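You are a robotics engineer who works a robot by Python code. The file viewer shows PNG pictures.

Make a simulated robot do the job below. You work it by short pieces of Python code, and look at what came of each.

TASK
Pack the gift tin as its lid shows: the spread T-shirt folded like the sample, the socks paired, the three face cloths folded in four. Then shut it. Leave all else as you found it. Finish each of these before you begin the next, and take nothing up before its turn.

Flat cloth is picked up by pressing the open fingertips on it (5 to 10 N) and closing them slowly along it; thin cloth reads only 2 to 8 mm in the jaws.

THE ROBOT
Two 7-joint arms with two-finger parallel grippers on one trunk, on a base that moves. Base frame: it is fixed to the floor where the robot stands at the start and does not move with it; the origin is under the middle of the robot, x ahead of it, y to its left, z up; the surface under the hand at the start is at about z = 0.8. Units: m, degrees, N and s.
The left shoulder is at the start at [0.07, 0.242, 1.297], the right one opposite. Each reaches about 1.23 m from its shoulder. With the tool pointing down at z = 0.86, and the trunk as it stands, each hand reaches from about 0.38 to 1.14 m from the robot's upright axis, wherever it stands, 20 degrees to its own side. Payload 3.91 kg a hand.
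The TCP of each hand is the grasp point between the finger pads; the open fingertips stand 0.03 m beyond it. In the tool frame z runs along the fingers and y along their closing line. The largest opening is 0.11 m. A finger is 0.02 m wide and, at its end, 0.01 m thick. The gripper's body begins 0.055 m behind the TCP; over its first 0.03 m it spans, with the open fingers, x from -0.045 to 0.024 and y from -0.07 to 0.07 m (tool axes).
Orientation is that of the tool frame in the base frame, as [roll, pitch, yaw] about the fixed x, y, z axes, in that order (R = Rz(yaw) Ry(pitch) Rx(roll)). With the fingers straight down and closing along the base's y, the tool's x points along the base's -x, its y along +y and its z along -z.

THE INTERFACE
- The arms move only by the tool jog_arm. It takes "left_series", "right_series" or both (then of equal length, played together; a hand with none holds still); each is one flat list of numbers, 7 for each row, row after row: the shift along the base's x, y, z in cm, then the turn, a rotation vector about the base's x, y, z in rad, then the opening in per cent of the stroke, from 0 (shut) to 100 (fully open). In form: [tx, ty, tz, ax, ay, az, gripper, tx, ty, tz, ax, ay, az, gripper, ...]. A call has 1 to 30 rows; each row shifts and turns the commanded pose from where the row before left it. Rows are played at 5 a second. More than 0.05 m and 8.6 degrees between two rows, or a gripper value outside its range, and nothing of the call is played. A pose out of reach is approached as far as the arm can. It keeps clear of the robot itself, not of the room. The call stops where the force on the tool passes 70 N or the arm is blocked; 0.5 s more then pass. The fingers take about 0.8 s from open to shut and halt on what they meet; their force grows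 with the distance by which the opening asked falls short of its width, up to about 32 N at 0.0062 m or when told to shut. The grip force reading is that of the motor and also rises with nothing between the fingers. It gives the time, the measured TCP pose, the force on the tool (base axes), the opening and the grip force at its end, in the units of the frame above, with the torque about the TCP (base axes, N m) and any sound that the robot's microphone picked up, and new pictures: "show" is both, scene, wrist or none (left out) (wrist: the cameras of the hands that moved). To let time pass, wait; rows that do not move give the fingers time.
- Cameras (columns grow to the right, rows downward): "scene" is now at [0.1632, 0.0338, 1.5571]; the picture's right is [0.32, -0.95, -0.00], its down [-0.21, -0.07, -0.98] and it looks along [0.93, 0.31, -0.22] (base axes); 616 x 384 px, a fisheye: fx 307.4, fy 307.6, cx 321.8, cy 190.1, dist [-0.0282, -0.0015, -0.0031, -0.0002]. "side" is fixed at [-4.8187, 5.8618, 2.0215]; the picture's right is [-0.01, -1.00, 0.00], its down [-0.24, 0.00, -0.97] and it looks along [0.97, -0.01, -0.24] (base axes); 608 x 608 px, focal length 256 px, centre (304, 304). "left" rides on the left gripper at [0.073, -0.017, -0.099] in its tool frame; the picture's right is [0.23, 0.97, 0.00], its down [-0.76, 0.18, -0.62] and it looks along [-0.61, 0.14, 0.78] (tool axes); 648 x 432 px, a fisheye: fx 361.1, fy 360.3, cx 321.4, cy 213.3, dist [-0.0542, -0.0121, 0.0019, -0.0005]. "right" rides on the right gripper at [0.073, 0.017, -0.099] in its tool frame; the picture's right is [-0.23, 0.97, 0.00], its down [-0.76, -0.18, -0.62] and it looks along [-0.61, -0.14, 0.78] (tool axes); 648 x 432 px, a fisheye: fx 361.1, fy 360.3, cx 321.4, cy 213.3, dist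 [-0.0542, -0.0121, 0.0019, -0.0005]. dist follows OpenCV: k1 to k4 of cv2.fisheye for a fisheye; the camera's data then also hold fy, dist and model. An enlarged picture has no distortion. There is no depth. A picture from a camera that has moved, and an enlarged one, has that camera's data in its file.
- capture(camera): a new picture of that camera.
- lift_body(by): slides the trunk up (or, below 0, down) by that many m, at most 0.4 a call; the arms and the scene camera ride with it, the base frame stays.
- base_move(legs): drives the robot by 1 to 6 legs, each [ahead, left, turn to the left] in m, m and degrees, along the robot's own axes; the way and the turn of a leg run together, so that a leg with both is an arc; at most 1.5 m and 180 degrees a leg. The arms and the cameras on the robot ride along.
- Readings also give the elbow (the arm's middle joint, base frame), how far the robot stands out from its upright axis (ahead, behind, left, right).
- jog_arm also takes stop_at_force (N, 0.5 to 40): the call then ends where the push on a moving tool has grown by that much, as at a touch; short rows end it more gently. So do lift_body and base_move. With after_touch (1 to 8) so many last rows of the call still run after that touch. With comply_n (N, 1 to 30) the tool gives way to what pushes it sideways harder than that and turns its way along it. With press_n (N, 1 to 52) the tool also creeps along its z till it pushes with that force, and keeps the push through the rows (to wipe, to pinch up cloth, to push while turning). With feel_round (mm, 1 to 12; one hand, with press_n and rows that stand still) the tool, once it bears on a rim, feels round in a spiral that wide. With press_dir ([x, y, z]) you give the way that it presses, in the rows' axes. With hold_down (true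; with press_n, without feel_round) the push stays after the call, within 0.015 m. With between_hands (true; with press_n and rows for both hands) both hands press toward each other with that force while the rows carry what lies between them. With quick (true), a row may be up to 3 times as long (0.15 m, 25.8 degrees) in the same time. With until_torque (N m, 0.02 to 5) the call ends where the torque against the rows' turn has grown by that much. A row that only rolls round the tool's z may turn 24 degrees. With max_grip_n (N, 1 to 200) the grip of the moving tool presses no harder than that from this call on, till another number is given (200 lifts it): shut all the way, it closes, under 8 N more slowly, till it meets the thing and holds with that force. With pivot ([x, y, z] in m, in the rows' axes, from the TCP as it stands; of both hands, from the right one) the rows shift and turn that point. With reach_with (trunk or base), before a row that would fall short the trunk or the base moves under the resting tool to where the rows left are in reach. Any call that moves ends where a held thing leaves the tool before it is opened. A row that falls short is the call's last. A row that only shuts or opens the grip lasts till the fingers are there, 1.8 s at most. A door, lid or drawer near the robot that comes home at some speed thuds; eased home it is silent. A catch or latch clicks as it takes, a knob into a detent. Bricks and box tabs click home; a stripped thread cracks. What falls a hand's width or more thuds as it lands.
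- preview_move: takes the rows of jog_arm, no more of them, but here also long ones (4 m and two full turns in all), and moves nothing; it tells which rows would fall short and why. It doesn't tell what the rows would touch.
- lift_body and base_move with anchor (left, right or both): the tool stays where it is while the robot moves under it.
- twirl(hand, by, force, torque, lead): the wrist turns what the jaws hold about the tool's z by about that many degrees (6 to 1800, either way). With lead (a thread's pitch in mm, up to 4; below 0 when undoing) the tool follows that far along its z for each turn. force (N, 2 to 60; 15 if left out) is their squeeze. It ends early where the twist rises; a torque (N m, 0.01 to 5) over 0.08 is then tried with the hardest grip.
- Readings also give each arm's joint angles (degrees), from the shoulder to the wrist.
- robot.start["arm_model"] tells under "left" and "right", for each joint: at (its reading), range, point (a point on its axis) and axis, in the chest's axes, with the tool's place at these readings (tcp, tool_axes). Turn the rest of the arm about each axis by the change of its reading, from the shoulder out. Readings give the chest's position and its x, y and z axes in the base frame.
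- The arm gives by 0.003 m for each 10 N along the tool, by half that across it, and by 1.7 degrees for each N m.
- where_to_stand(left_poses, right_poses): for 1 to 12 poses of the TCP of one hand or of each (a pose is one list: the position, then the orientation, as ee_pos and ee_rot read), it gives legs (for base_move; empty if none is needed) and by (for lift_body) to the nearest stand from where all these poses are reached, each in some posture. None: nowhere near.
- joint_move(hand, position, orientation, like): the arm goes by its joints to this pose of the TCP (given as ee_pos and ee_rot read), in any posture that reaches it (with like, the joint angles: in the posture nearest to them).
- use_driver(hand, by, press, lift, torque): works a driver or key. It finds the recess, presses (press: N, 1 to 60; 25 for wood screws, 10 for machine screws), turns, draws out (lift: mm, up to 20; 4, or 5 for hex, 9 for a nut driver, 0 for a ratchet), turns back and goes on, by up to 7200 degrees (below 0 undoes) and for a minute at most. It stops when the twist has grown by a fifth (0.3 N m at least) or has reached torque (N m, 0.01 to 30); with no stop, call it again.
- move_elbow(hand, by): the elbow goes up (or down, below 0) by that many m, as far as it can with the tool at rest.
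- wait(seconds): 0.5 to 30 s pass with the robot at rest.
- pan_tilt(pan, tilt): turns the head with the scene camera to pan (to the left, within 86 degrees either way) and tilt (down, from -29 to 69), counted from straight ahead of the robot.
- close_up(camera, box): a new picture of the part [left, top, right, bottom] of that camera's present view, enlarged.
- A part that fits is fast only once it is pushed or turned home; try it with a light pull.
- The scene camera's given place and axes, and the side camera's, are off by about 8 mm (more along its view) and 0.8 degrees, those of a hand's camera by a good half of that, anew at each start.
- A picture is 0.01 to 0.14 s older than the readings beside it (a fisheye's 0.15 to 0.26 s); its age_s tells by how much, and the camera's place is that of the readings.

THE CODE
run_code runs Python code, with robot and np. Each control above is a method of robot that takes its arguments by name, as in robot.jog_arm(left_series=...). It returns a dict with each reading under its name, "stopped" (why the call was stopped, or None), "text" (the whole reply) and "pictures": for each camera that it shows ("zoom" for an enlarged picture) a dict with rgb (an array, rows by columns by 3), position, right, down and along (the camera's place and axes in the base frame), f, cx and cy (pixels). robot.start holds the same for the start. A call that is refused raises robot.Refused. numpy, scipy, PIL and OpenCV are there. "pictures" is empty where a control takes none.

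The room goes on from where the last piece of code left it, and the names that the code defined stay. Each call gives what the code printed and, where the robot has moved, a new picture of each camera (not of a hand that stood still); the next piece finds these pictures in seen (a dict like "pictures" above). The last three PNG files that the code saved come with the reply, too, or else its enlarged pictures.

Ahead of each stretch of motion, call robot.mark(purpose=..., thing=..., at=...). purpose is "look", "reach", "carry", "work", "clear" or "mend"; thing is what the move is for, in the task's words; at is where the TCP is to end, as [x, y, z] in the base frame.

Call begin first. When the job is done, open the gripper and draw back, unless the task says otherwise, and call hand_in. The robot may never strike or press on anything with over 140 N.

Request:
begin()

```text
The code runs in /workdir/runs/start0.
clock: 0.0
left_ee_pos: [0.7867, 0.4182, 1.2443]
left_ee_rot: [-180.0, 0.0, -180.0]
left_force: [0.0, 0.0, 0.0]
left_wrist_torque: [0.0, 0.0, 0.0]
left_opening: 0.11
left_gripper_force: 0.0
left_joint angles: [95.4, 60.0, -81.5, 98.0, 94.2, -102.3, 38.6]
left_elbow: [0.37, 0.693, 1.331]
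right_ee_pos: [0.7879, -0.2851, 1.2405]
right_ee_rot: [-179.9, 0.1, -179.9]
right_force: [0.0, 0.0, 0.0]
right_wrist_torque: [0.0, 0.0, 0.0]
right_opening: 0.11
right_gripper_force: 0.0
right_joint angles: [100.5, 51.4, -88.8, 101.0, -82.3, 97.6, -129.9]
right_elbow: [0.43, -0.642, 1.364]
trunk travel left (down, up): [-0.742, 0.198]
robot x, y, heading: [0.0026, -0.002, 0.1]
stands out: [0.85, 0.27, 0.78, 0.72]
chest position: [0.0125, 0.0009, 1.2961]
chest axes: [[1.0, -0.0001, -0.0097], [0.0001, 1.0, -0.0007], [0.0097, 0.0007, 1.0]]
head pan, tilt: [18.5, 12.0]
at 0 s; pictures: scene, right, left, side
```

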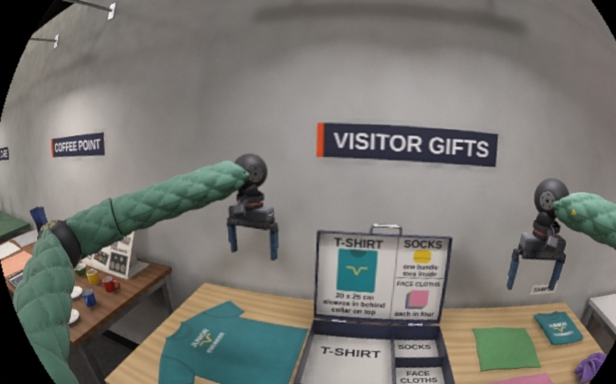

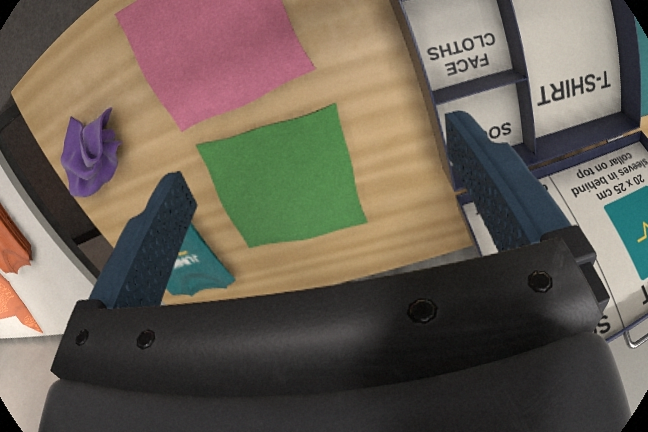

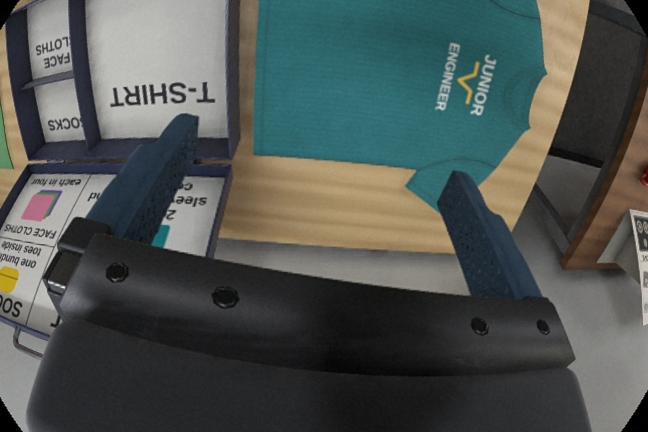

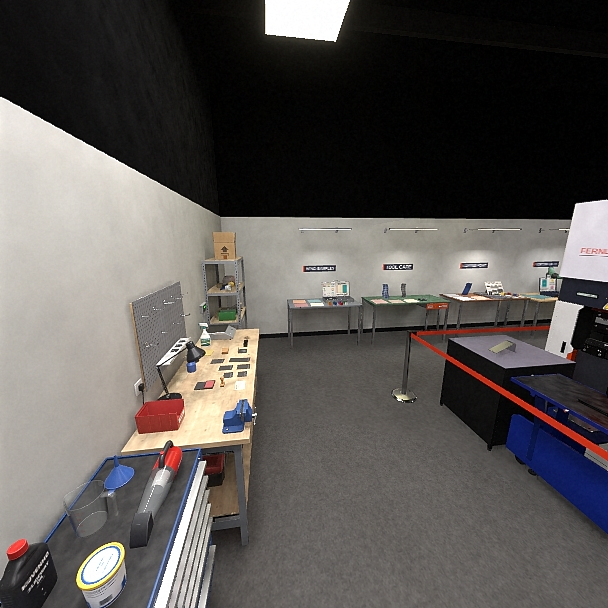

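```python
import numpy as np, cv2
from PIL import Image
print(robot.start.keys())
print({k:v for k,v in robot.start['pictures']['scene'].items() if k!='rgb'})
print(robot.start['arm_model'])
z=robot.close_up(camera='scene',box=[305,220,465,330])
Image.fromarray(z['pictures']['zoom']['rgb']).save('lid.png')
robot.mark(purpose='look',thing='the table with the gift tin',at=[0.7867,0.4182,1.2443])
r=robot.pan_tilt(pan=0,tilt=48)
print(r['text'])
Image.fromarray(r['pictures']['scene']['rgb']).resize((1232,768),Image.LANCZOS).save('s.png')
```

```text
dict_keys(['stopped', 'text', 'clock', 'left_ee_pos', 'left_ee_rot', 'left_force', 'left_wrist_torque', 'left_opening', 'left_gripper_force', 'left_joint angles', 'left_elbow', 'right_ee_pos', 'right_ee_rot', 'right_force', 'right_wrist_torque', 'right_opening', 'right_gripper_force', 'right_joint angles', 'right_elbow', 'trunk travel left (down, up)', 'robot x, y, heading', 'stands out', 'chest position', 'chest axes', 'head pan, tilt', 'pictures', 'arm_model'])
{'position': array([0.1632, 0.0338, 1.5571]), 'right': array([ 0.3166, -0.9486, -0.0024]), 'down': array([-0.206 , -0.0663, -0.9763]), 'along': array([ 0.9259,  0.3096, -0.2164]), 'f': 307.4, 'cx': 321.8, 'cy': 190.1, 'fy': 307.6, 'dist': array([-0.0282, -0.0015, -0.0031, -0.0002]), 'model': 'fisheye', 'age_s': 0.206}
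{'left': {'at': [95.37, 60.03, -81.48, 98.02, 94.23, -102.27, 38.62], 'range': [[-66.0, 170.0], [-23.0, 147.0], [-147.0, 147.0], [2.0, 144.0], [-164.0, 164.0], [-115.0, 115.0], [-172.0, 172.0]], 'point': [[0.0575, 0.1549, 0.0014], [0.0575, 0.2416, 0.0015], [0.1381, 0.3821, 0.01], [0.3573, 0.6917, 0.0385], [0.5012, 0.6235, 0.0777], [0.7589, 0.4163, 0.1544], [0.7599, 0.4164, 0.0994]], 'axis': [[0.0, -1.0, -0.0007], [-0.1033, -0.0007, 0.9947], [-0.4969, -0.8662, -0.0522], [0.2298, -0.0733, -0.9705], [-0.7593, 0.6103, -0.2259], [-0.6241, -0.7812, -0.0127], [-0.0187, -0.0013, 0.9998]], 'slides': [False, False, False, False, False, False, False], 'tcp': [0.7624, 0.4166, -0.0356], 'tool_axes': [[-0.9998, 0.0001, -0.0187], [0.0001, 1.0, 0.0013], [0.0187, 0.0013, -0.9998]]}, 'right': {'at': [100.47, 51.4, -88.77, 101.03, -82.26, 97.59, -129.9], 'range': [[-66.0, 170.0], [-23.0, 147.0], [-147.0, 147.0], [2.0, 144.0], [-164.0, 164.0], [-115.0, 115.0], [-172.0, 172.0]], 'point': [[0.0575, -0.1568, 0.0012], [0.0575, -0.2434, 0.0011], [0.1568, -0.3702, 0.0204], [0.417, -0.6429, 0.0717], [0.5456, -0.5453, 0.1004], [0.76, -0.2867, 0.1496], [0.7611, -0.2868, 0.0946]], 'axis': [[0.0, -1.0, -0.0007], [0.1912, 0.0007, -0.9816], [0.6124, -0.7816, 0.1187], [-0.2075, -0.0141, 0.9781], [0.6315, 0.7617, 0.1449], [-0.7682, 0.64, -0.0161], [0.0207, -0.0003, -0.9998]], 'slides': [False, False, False, False, False, False, False], 'tcp': [0.7639, -0.2868, -0.0404], 'tool_axes': [[-0.9998, -0.002, -0.0207], [-0.002, 1.0, -0.0004], [0.0207, -0.0003, -0.9998]]}}
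clock: 1.4
left_ee_pos: [0.7862, 0.4185, 1.2445]
left_ee_rot: [-180.0, -0.1, -180.0]
left_force: [0.2, 0.0, 0.0]
left_wrist_torque: [0.01, 0.03, 0.01]
left_opening: 0.11
left_gripper_force: 0.1
left_joint angles: [95.4, 60.1, -81.5, 98.1, 94.3, -102.3, 38.6]
left_elbow: [0.37, 0.693, 1.331]
right_ee_pos: [0.7875, -0.2849, 1.2402]
right_ee_rot: [-179.9, 0.0, -179.9]
right_force: [0.2, -0.1, 0.0]
right_wrist_torque: [0.01, 0.02, 0.0]
right_opening: 0.11
right_gripper_force: 0.0
right_joint angles: [100.5, 51.4, -88.8, 101.1, -82.2, 97.6, -129.8]
right_elbow: [0.43, -0.642, 1.364]
trunk travel left (down, up): [-0.742, 0.198]
robot x, y, heading: [0.0026, -0.002, 0.1]
stands out: [0.85, 0.27, 0.78, 0.72]
chest position: [0.0125, 0.0009, 1.2961]
chest axes: [[1.0, -0.0001, -0.0097], [0.0001, 1.0, -0.0007], [0.0097, 0.0007, 1.0]]
head pan, tilt: [0.1, 47.9]
at 1 s; pictures: scene, side, lid.png, s.png
```

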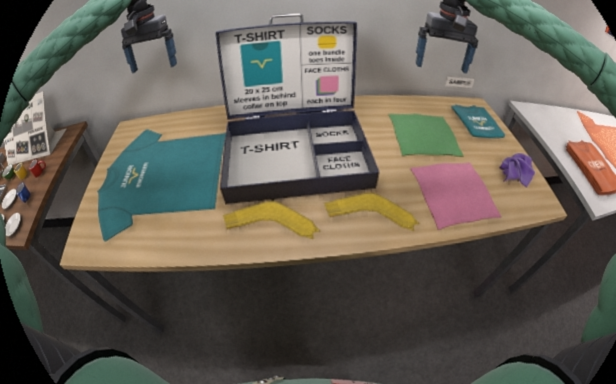

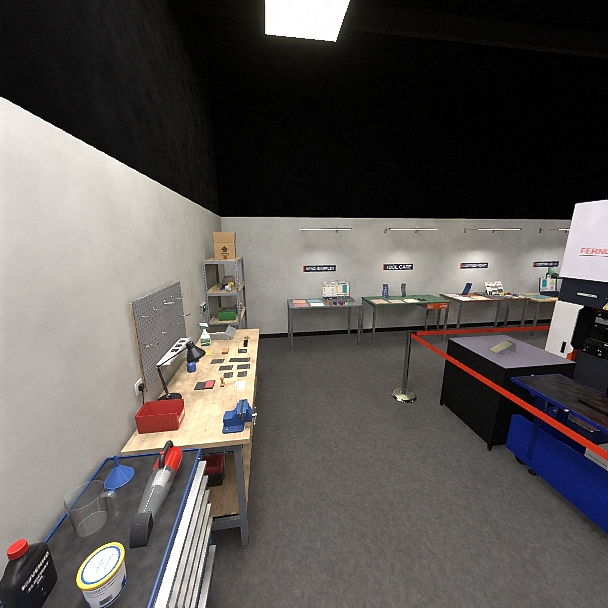

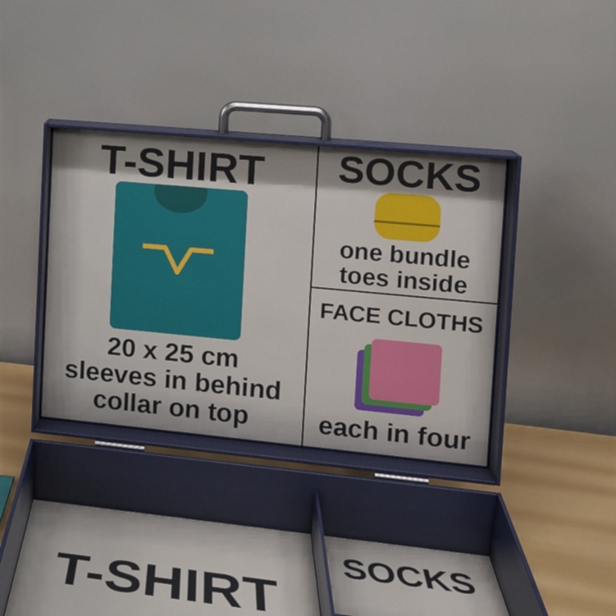

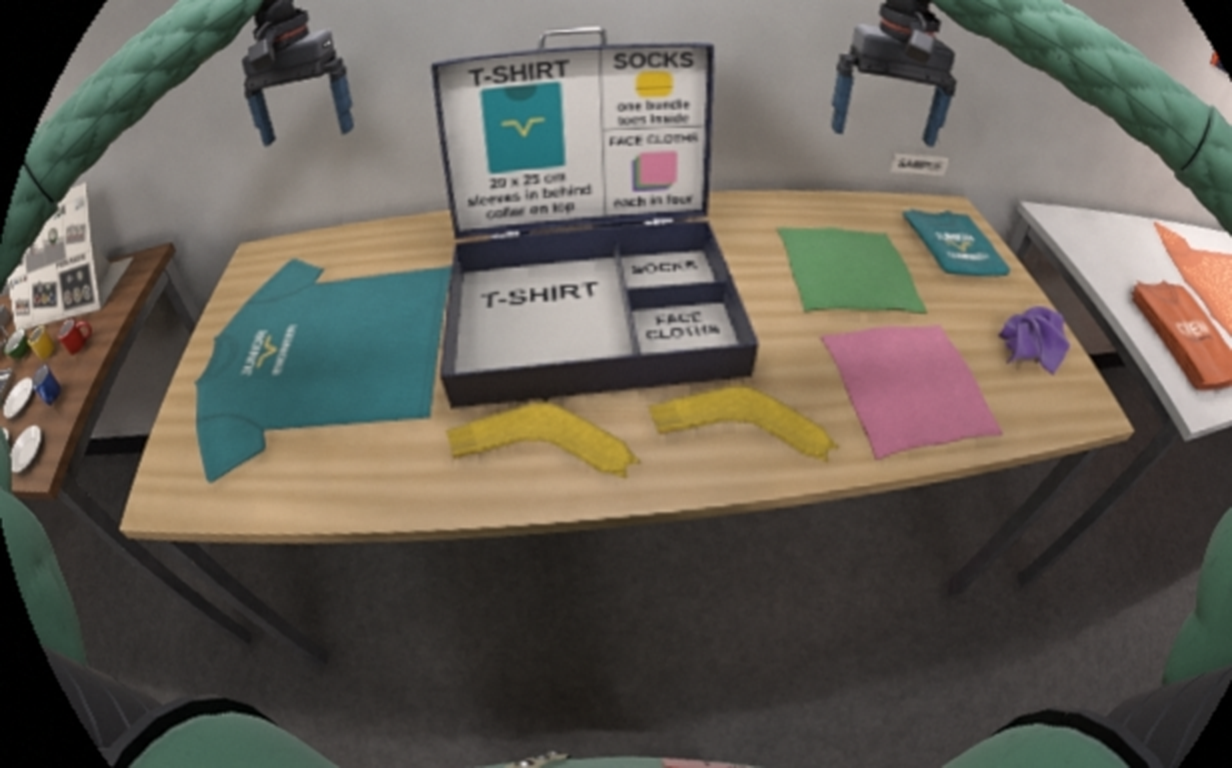

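```python
from scipy.spatial.transform import Rotation as Rot
def proj(pic,P):
    P=np.atleast_2d(np.array(P,float))-pic['position']
    x=P@pic['right'];y=P@pic['down'];z=P@pic['along']
    fy=pic.get('fy',pic['f'])
    if pic.get('model')=='fisheye':
        r=np.hypot(x,y)+1e-12;th=np.arctan2(r,z);k=pic['dist']
        td=th*(1+k[0]*th**2+k[1]*th**4+k[2]*th**6+k[3]*th**8)
        return np.stack([pic['cx']+pic['f']*td*x/r,pic['cy']+fy*td*y/r],1)
    return np.stack([pic['cx']+pic['f']*x/z,pic['cy']+fy*y/z],1)
def ray(pic,uv):
    uv=np.atleast_2d(np.array(uv,float));fy=pic.get('fy',pic['f'])
    a=(uv[:,0]-pic['cx'])/pic['f'];b=(uv[:,1]-pic['cy'])/fy
    if pic.get('model')=='fisheye':
        td=np.hypot(a,b)+1e-12;th=td.copy();k=pic['dist']
        for i in range(30): th=td/(1+k[0]*th**2+k[1]*th**4+k[2]*th**6+k[3]*th**8)
        d=np.stack([np.sin(th)*a/td,np.sin(th)*b/td,np.cos(th)],1)
    else:
        d=np.stack([a,b,np.ones_like(a)],1)
    D=d@np.array([pic['right'],pic['down'],pic['along']])
    return D/np.linalg.norm(D,axis=1,keepdims=True)
def onz(pic,uv,z=0.8):
    D=ray(pic,uv);t=(z-pic['position'][2])/D[:,2]
    return pic['position']+D*t[:,None]
def tri(*obs):
    A=np.zeros((3,3));b=np.zeros(3)
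    for pic,uv in obs:
        d=ray(pic,uv)[0];M=np.eye(3)-np.outer(d,d);A+=M;b+=M@pic['position']
    p=np.linalg.solve(A,b)
    return p,[float(np.linalg.norm(np.cross(p-pic['position'],ray(pic,uv)[0]))) for pic,uv in obs]
def ortho(pic,xr,yr,z=0.8,res=0.001,grid=0.05,name=None):
    xs=np.arange(xr[1],xr[0],-res);ys=np.arange(yr[1],yr[0],-res)
    X,Y=np.meshgrid(xs,ys,indexing='ij')
    P=np.stack([X.ravel(),Y.ravel(),np.full(X.size,z)],1)
    uv=proj(pic,P).astype(np.float32)
    bad=((P-pic['position'])@pic['along'])<0.01
    uv[bad]=-10
    im=cv2.remap(np.ascontiguousarray(pic['rgb']),uv[:,0].reshape(X.shape),uv[:,1].reshape(X.shape),cv2.INTER_CUBIC)
    if grid:
        ov=im.copy()
        for x in np.arange(np.ceil(xr[0]/grid)*grid,xr[1],grid):
            r=int(round((xr[1]-x)/res));cv2.line(ov,(0,r),(im.shape[1],r),(255,255,255),1)
        for y in np.arange(np.ceil(yr[0]/grid)*grid,yr[1],grid):
            c=int(round((yr[1]-y)/res));cv2.line(ov,(c,0),(c,im.shape[0]),(255,255,255),1)
        im=cv2.addWeighted(im,0.75,ov,0.25,0)
        for x in np.arange(np.ceil(xr[0]/grid)*grid,xr[1],grid):
            r=int(round((xr[1]-x)/res));cv2.putText(im,'%.2f'%x,(2,r-2),0,0.4,(255,255,0),1)
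        for y in np.arange(np.ceil(yr[0]/grid)*grid,yr[1],grid):
            c=int(round((yr[1]-y)/res));cv2.putText(im,'%.2f'%y,(c-14,12),0,0.38,(255,255,0),1)
    if name: Image.fromarray(im).save(name)
    return im
def zoom(cam,box,name=None):
    p=robot.close_up(camera=cam,box=[int(b) for b in box])['pictures']['zoom']
    if name: Image.fromarray(p['rgb']).save(name)
    return p
S0=seen['scene']
ortho(S0,(0.35,1.35),(-1.0,0.95),res=0.0013,grid=0.1,name='o.png')
zs=zoom('scene',[435,70,520,155],'sample.png')
zk=zoom('scene',[210,140,430,280],'socks.png')
print({k:v for k,v in zs.items() if k!='rgb'},zs['rgb'].shape)
```

```text
{'position': array([1.5040e-01, 1.1000e-03, 1.4958e+00]), 'right': array([ 1.4e-03, -1.0e+00,  7.0e-04]), 'down': array([-0.7482, -0.0015, -0.6635]), 'along': array([ 6.635e-01,  4.000e-04, -7.482e-01]), 'f': 1414.1, 'cx': -551.1, 'cy': 746.3, 'age_s': 0.192} (616, 616, 3)
at 1 s; pictures: o.png, sample.png, socks.png
```

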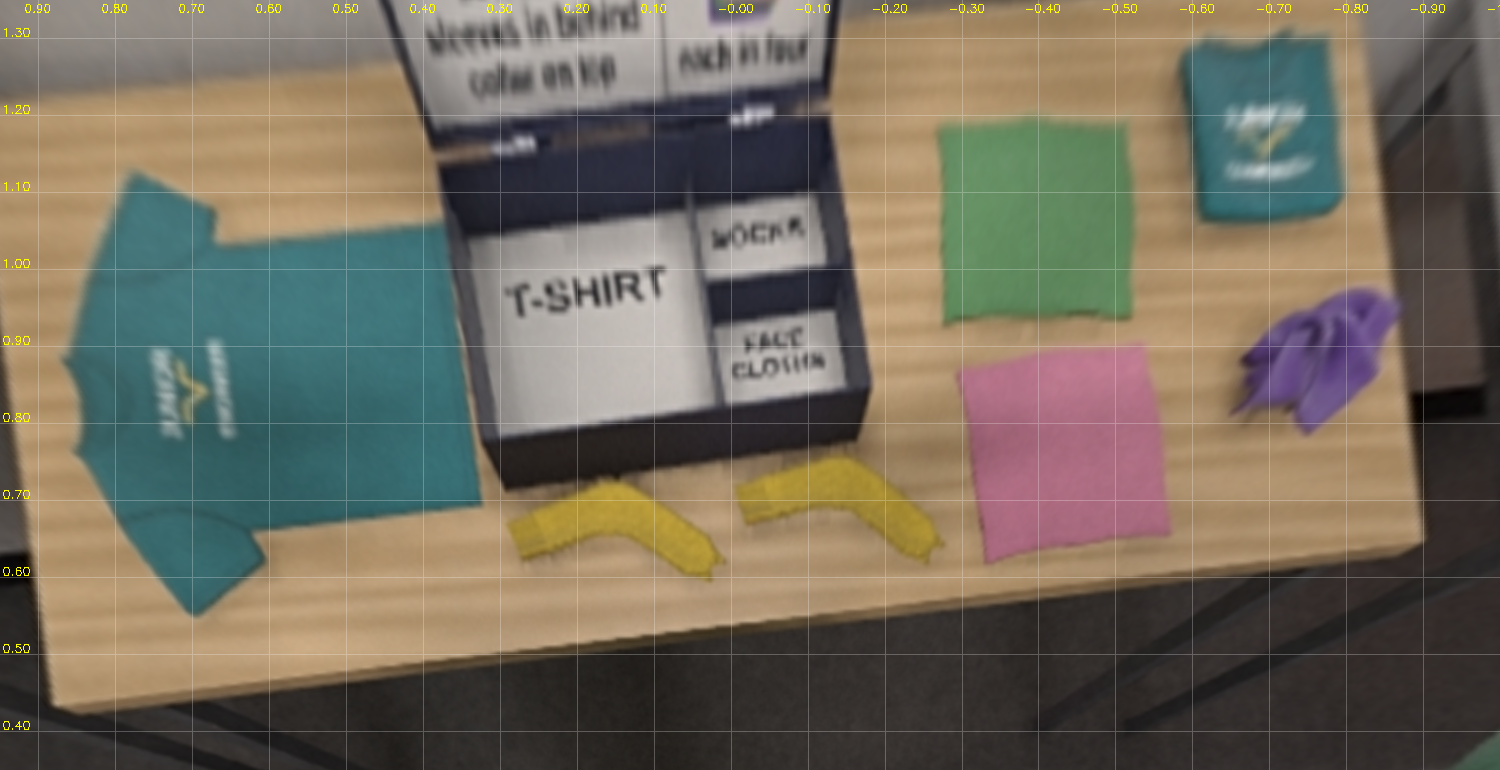

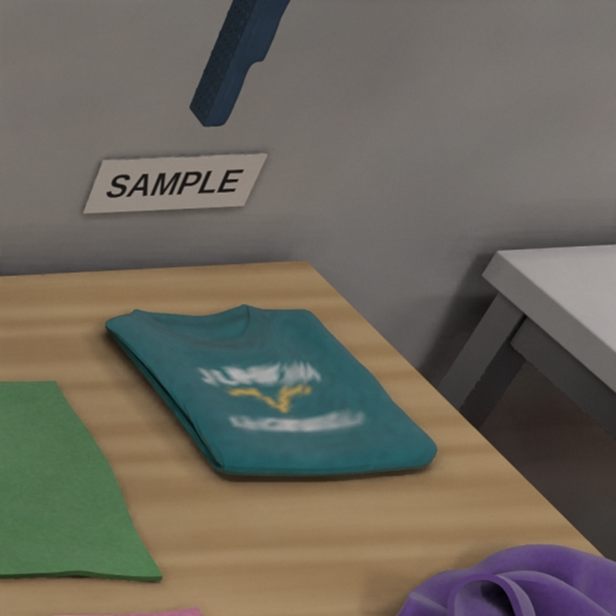

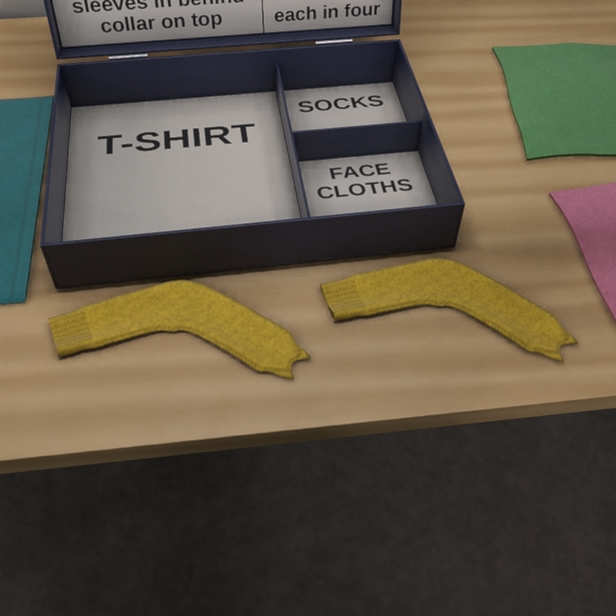

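```python
za=zoom('scene',[85,115,235,250],'a.png')
zb=zoom('left',[450,20,600,170],'b.png')
zc=zoom('left',[200,40,350,190],'c.png')
```

```text
at 1 s; pictures: a.png, b.png, c.png
```

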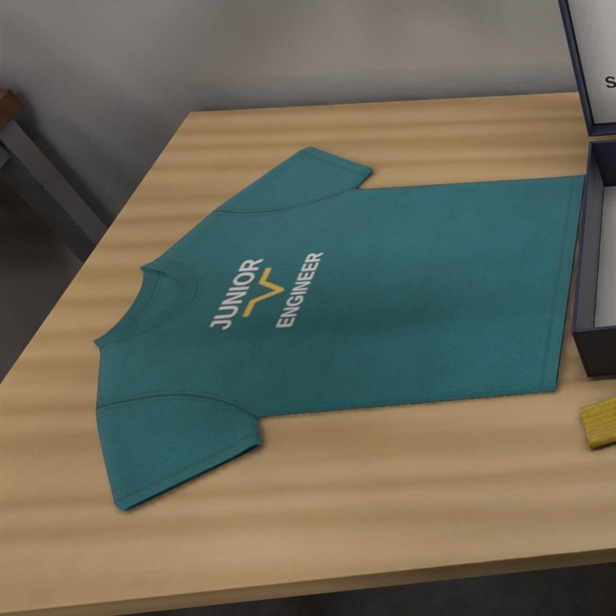

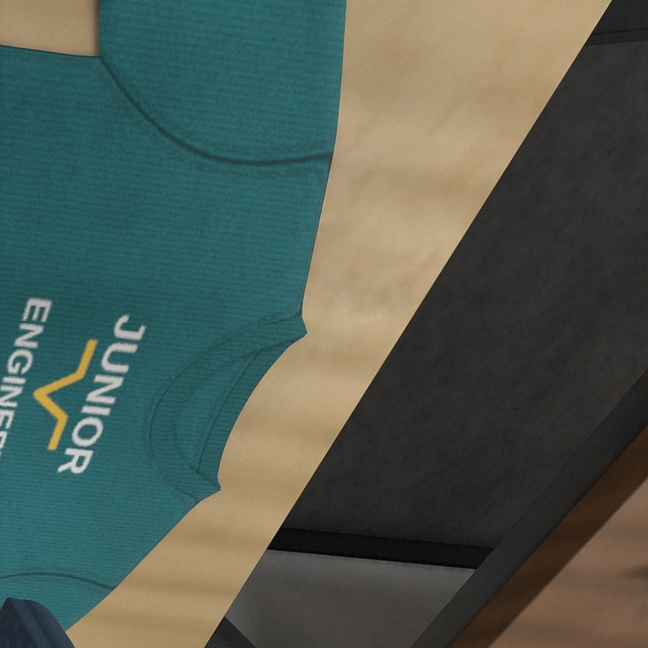

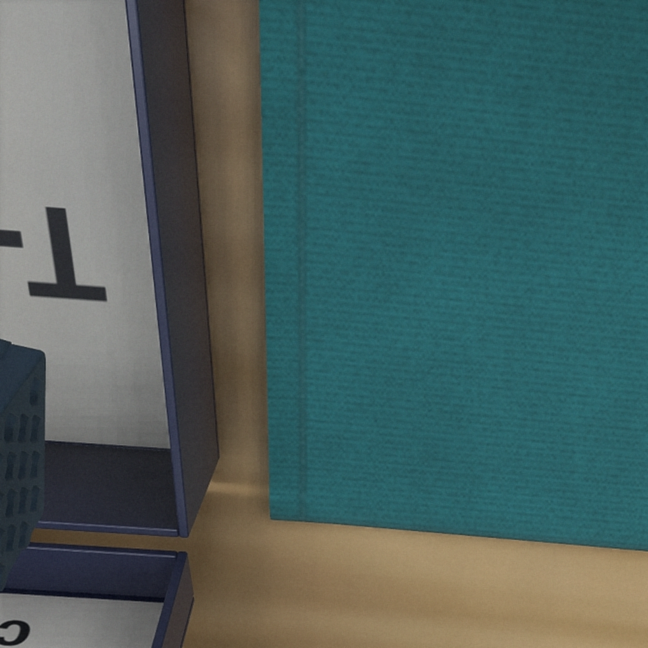

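```python
L0=robot.capture(camera='left')['pictures']['left'];R0=robot.capture(camera='right')['pictures']['right']
ortho(L0,(0.45,1.25),(-0.1,1.0),res=0.001,name='a.png')
ortho(R0,(0.5,1.35),(-0.95,0.35),res=0.001,name='b.png')
ortho(za,(0.45,1.25),(0.2,1.0),res=0.001,name='c.png')
```

```text
at 1 s; pictures: a.png, b.png, c.png
```

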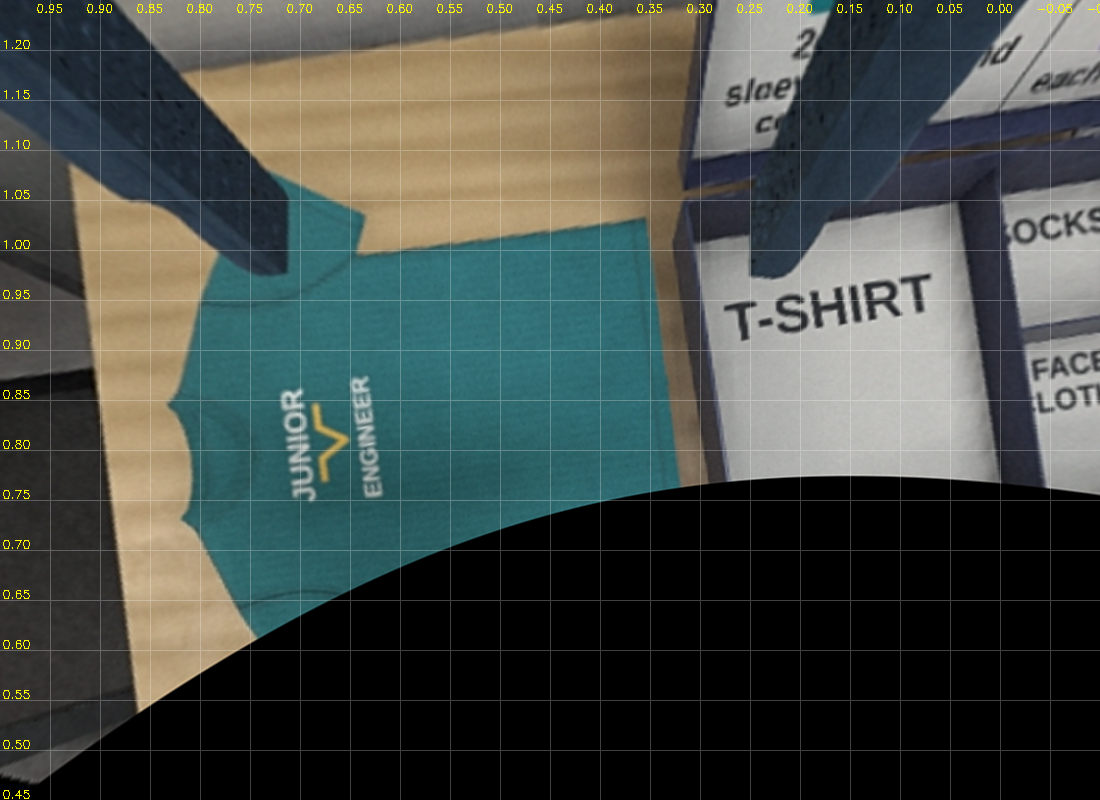

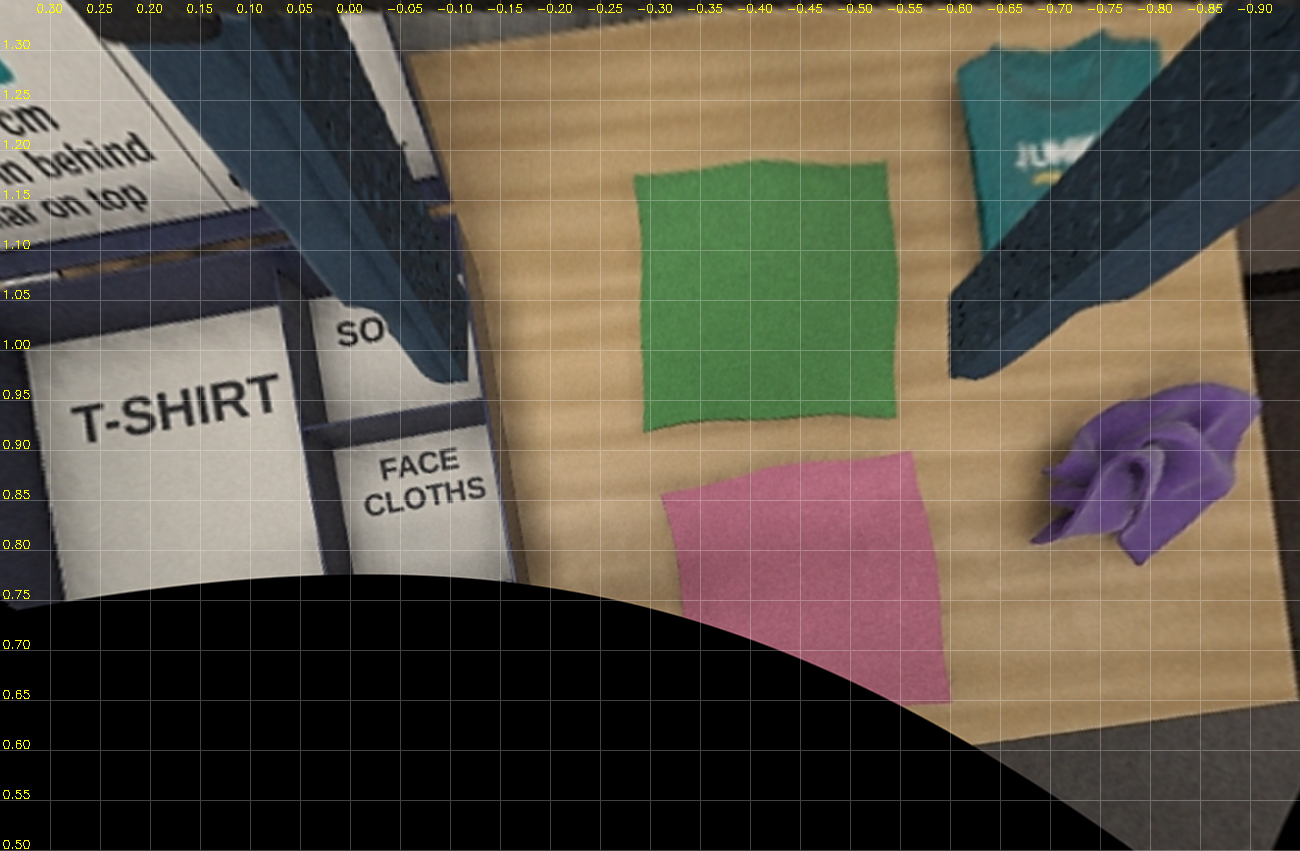

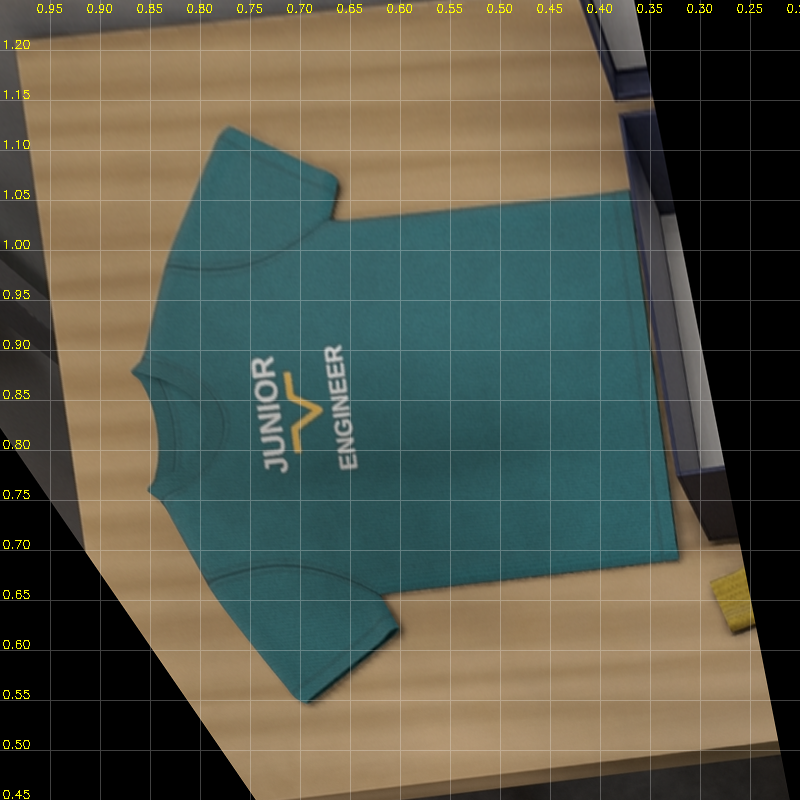

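```python
def tiles(cam,boxes):
    return [zoom(cam,b) for b in boxes]
def zoom_at(cam,base,P,half):
    uv=proj(base,P)[0];H,W=base['rgb'].shape[:2]
    x0=int(np.clip(uv[0]-half,0,W-2*half));y0=int(np.clip(uv[1]-half,0,H-2*half))
    return zoom(cam,[x0,y0,x0+2*half,y0+2*half])
st=robot.start
zl=zoom_at('scene',S0,[0.7862,0.4185,1.2445],52);zr=zoom_at('scene',S0,[0.7875,-0.2849,1.2402],52)
def draw(pic,pts,col=(255,0,0),im=None,r=3):
    im=np.ascontiguousarray(pic['rgb']).copy() if im is None else im
    for u in proj(pic,pts): cv2.circle(im,(int(round(u[0])),int(round(u[1]))),r,col,1)
    return im
def toolR(rot): return Rot.from_euler('xyz',rot,degrees=True).as_matrix()
def tips(pos,rot,op):
    Rm=toolR(rot);return [np.array(pos)+Rm@np.array([sx*0.01,sy*(op/2+t),0.03]) for sy in(-1,1) for sx in(-1,1) for t in (0,0.01)]
a=draw(zl,tips([0.7862,0.4185,1.2445],[-180,-0.1,-180],0.11));b=draw(zr,tips([0.7875,-0.2849,1.2402],[-179.9,0,-179.9],0.11))
Image.fromarray(np.hstack([a,b])).save('a.png')
a=draw(L0,tips([0.7862,0.4185,1.2445],[-180,-0.1,-180],0.11));b=draw(R0,tips([0.7875,-0.2849,1.2402],[-179.9,0,-179.9],0.11))
Image.fromarray(np.hstack([a,b])).save('b.png')
```

```text
at 1 s; pictures: a.png, b.png
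```

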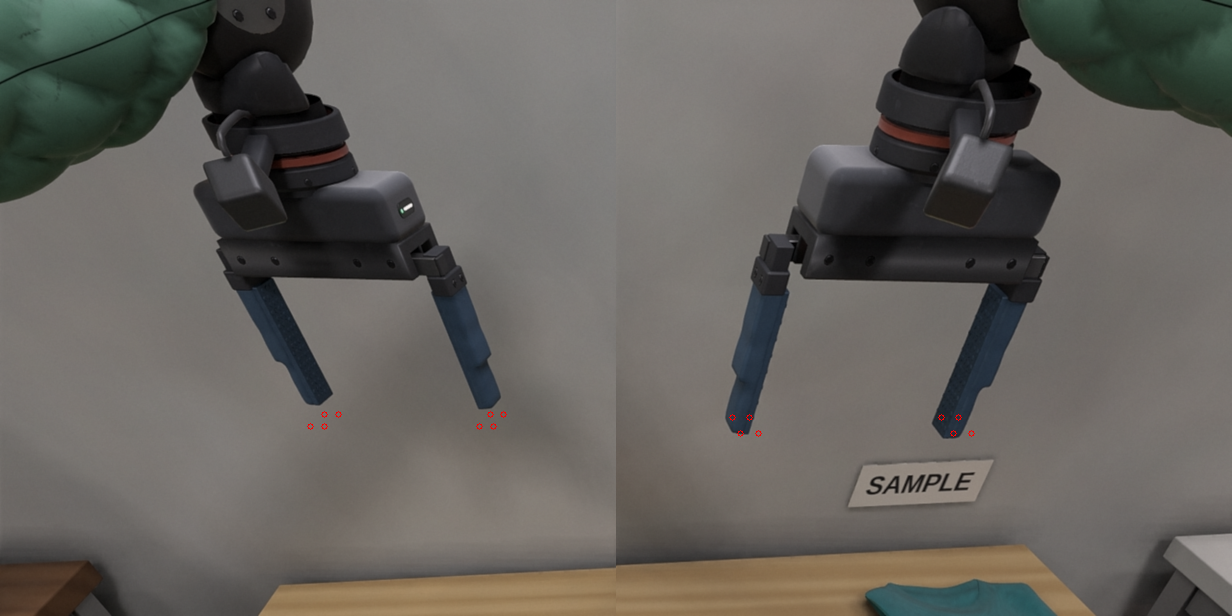

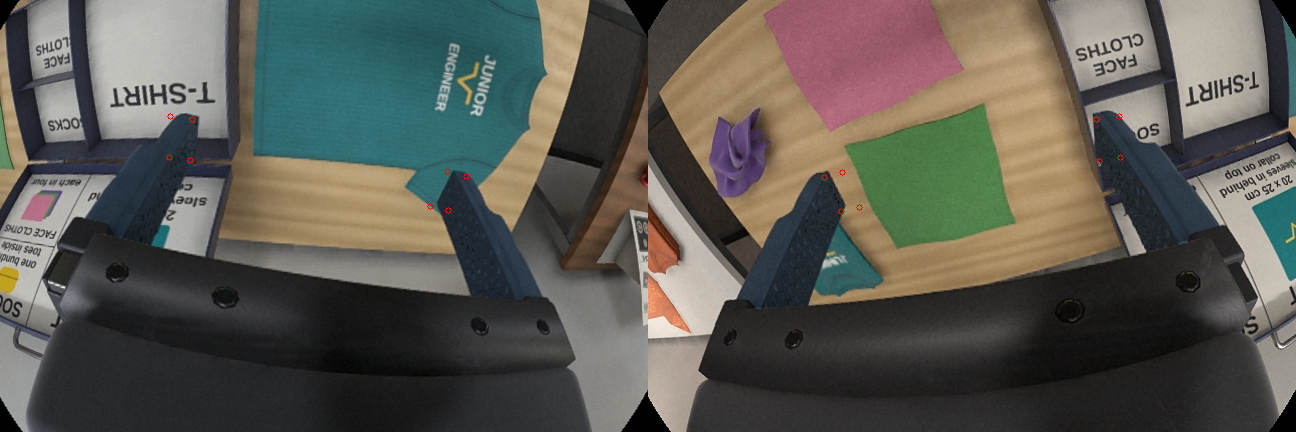

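```python
from scipy.optimize import least_squares
CAL={'scene':np.zeros(6),'left':np.zeros(6),'right':np.zeros(6)}
def cal(pic,cam,c=None):
    c=CAL[cam] if c is None else c
    p=dict(pic.get('raw',pic));raw=pic.get('raw',pic)
    M=np.array([raw['right'],raw['down'],raw['along']]).T
    u,_,vt=np.linalg.svd(M);M=u@vt
    M2=M@Rot.from_rotvec(c[:3]).as_matrix()
    p['right'],p['down'],p['along']=M2[:,0],M2[:,1],M2[:,2]
    p['position']=raw['position']+M@c[3:];p['raw']=raw
    return p
def match(pa,pb,xy,guess=(0,0),half=0.025,srch=0.05,z=0.8,res=0.0005):
    A=ortho(pa,(xy[0]-half,xy[0]+half),(xy[1]-half,xy[1]+half),z,res,0)
    c=np.array(xy)+guess
    B=ortho(pb,(c[0]-half-srch,c[0]+half+srch),(c[1]-half-srch,c[1]+half+srch),z,res,0)
    m=cv2.matchTemplate(B,A,cv2.TM_CCOEFF_NORMED);_,v,_,l=cv2.minMaxLoc(m)
    return np.array([c[0]+srch-l[1]*res,c[1]+srch-l[0]*res]),v
feat={'left':[(0.846,0.833),(0.731,0.819),(0.995,0.643),(0.81,0.655),(0.92,0.255),(0.95,0.09),(0.76,0.70)],
 'right':[(0.92,0.255),(0.95,0.088),(1.174,-0.284),(1.188,-0.537),(0.933,-0.546),(0.918,-0.293),(0.855,-0.311),(0.899,-0.562),(0.87,-0.10)]}
OBS=[]
for cam,base in(('left',L0),('right',R0)):
    for xy in feat[cam]:
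        h=zoom_at(cam,base,[*xy,0.8],54);s=zoom_at('scene',S0,[*xy,0.8],52)
        q,v=match(h,s,xy,guess=(0.02,0.02),srch=0.025)
        print(cam,xy,q.round(4),round(v,2))
        OBS.append([(cam,h,proj(h,[*xy,0.8])[0]),('scene',s,proj(s,[*q,0.8])[0]),xy,v])
```

```text
left (0.846, 0.833) [0.8775 0.866 ] 0.98
left (0.731, 0.819) [0.759 0.851] 0.97
left (0.995, 0.643) [1.0275 0.6665] 0.94
left (0.81, 0.655) [0.8385 0.679 ] 0.96
left (0.92, 0.255) [0.945 0.269] 0.98
left (0.95, 0.09) [0.972 0.102] 0.99
left (0.76, 0.7) [0.7885 0.7265] 0.97
right (0.92, 0.255) [0.948  0.2665] 0.98
right (0.95, 0.088) [0.972 0.097] 0.98
right (1.174, -0.284) [ 1.178  -0.2705] 0.94
right (1.188, -0.537) [ 1.183 -0.517] 0.98
right (0.933, -0.546) [ 0.93  -0.524] 0.94
right (0.918, -0.293) [ 0.9225 -0.277 ] 0.93
right (0.855, -0.311) [ 0.8635 -0.294 ] 0.77
right (0.899, -0.562) [ 0.9   -0.539] 0.84
right (0.87, -0.1) [ 0.886  -0.0895] 0.95
at 1 s; pictures: 043_zoom.png, 044_zoom.png, 045_zoom.png
```

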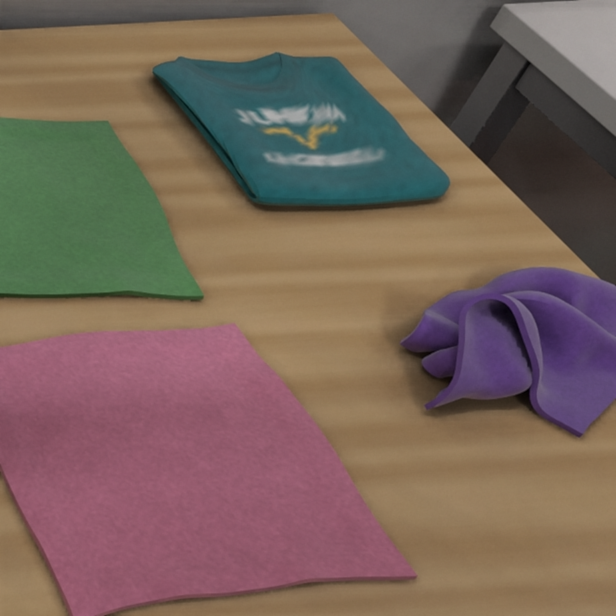

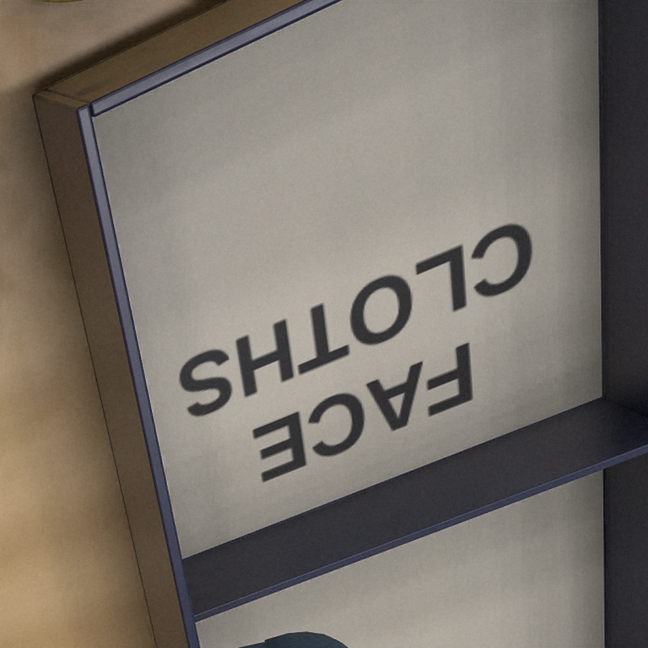

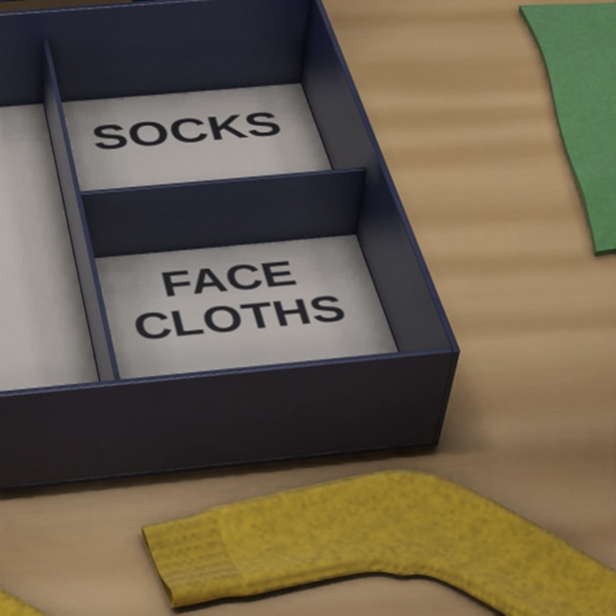

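```python
def tipedge(pos,rot,op,sy): return np.array(pos)+toolR(rot)@np.array([0.008,sy*(op/2+0.005),0.03])
KN=[('scene',zl,np.array([313,403.]),tipedge([0.7862,0.4185,1.2445],[-180,-0.1,-180],0.11,1)),
    ('scene',zl,np.array([487,407.]),tipedge([0.7862,0.4185,1.2445],[-180,-0.1,-180],0.11,-1)),
    ('scene',zr,np.array([125,433.]),tipedge([0.7875,-0.2849,1.2402],[-179.9,0,-179.9],0.11,1)),
    ('scene',zr,np.array([335,437.]),tipedge([0.7875,-0.2849,1.2402],[-179.9,0,-179.9],0.11,-1))]
ZT_PRIOR=(0.8,0.02)
def BA(verbose=True):
    cams=['scene','left','right'];n=len(OBS)
    def res(v):
        c={k:v[6*i:6*i+6] for i,k in enumerate(cams)};zt=v[18];r=[]
        for k in cams:
            s=1 if k=='scene' else 0.6
            r+=list(c[k][:3]/(np.radians(0.6)*s))+list(c[k][3:]/(np.array([0.005,0.005,0.008])*s))
        r.append((zt-ZT_PRIOR[0])/ZT_PRIOR[1])
        for j,o in enumerate(OBS):
            P=np.array([v[19+2*j],v[20+2*j],zt+0.003])
            for cam,pic,uv in o[:2]:
                p=cal(pic,cam,c[cam]);d=ray(p,uv)[0]
                r+=list(np.cross(P-p['position'],d)/0.0012)
        for cam,pic,uv,P in KN:
            p=cal(pic,cam,c[cam]);d=ray(p,uv)[0];r+=list(np.cross(P-p['position'],d)/0.002)
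        return np.array(r)
    v0=np.r_[np.zeros(18),0.8,np.array([o[2] for o in OBS]).ravel()]
    s=least_squares(res,v0,loss='soft_l1',x_scale=0.01)
    for i,k in enumerate(cams):
        CAL[k]=s.x[6*i:6*i+6]
        if verbose: print(k,np.degrees(CAL[k][:3]).round(2),(CAL[k][3:]*1000).round(1))
    print('zt',s.x[18],'rms',np.sqrt(np.mean(s.fun[19:]**2)),np.abs(s.fun[19:]).max())
    return s.x[18]
ZT=BA()
zb=zoom('scene',[200,0,400,200]);zc=zoom('scene',[380,80,580,280])
ortho(cal(za,'scene'),(0.42,1.25),(0.2,1.0),z=ZT,res=0.001,name='a.png')
ortho(cal(zk,'scene'),(0.45,1.2),(-0.4,0.45),z=ZT,res=0.001,name='b.png')
Image.fromarray(zb['rgb']).save('c.png')
```

```text
scene [-0.18  0.74 -0.99] [-1.9  4.3 -5.3]
left [ 0.01  0.18 -0.53] [-1.1  0.6 -0.7]
right [ 0.03 -0.    0.35] [ 4.4 -0.6  4.7]
zt 0.8020809169543085 rms 0.3340680753535482 1.4479443555592832
at 1 s; pictures: a.png, b.png, c.png
```

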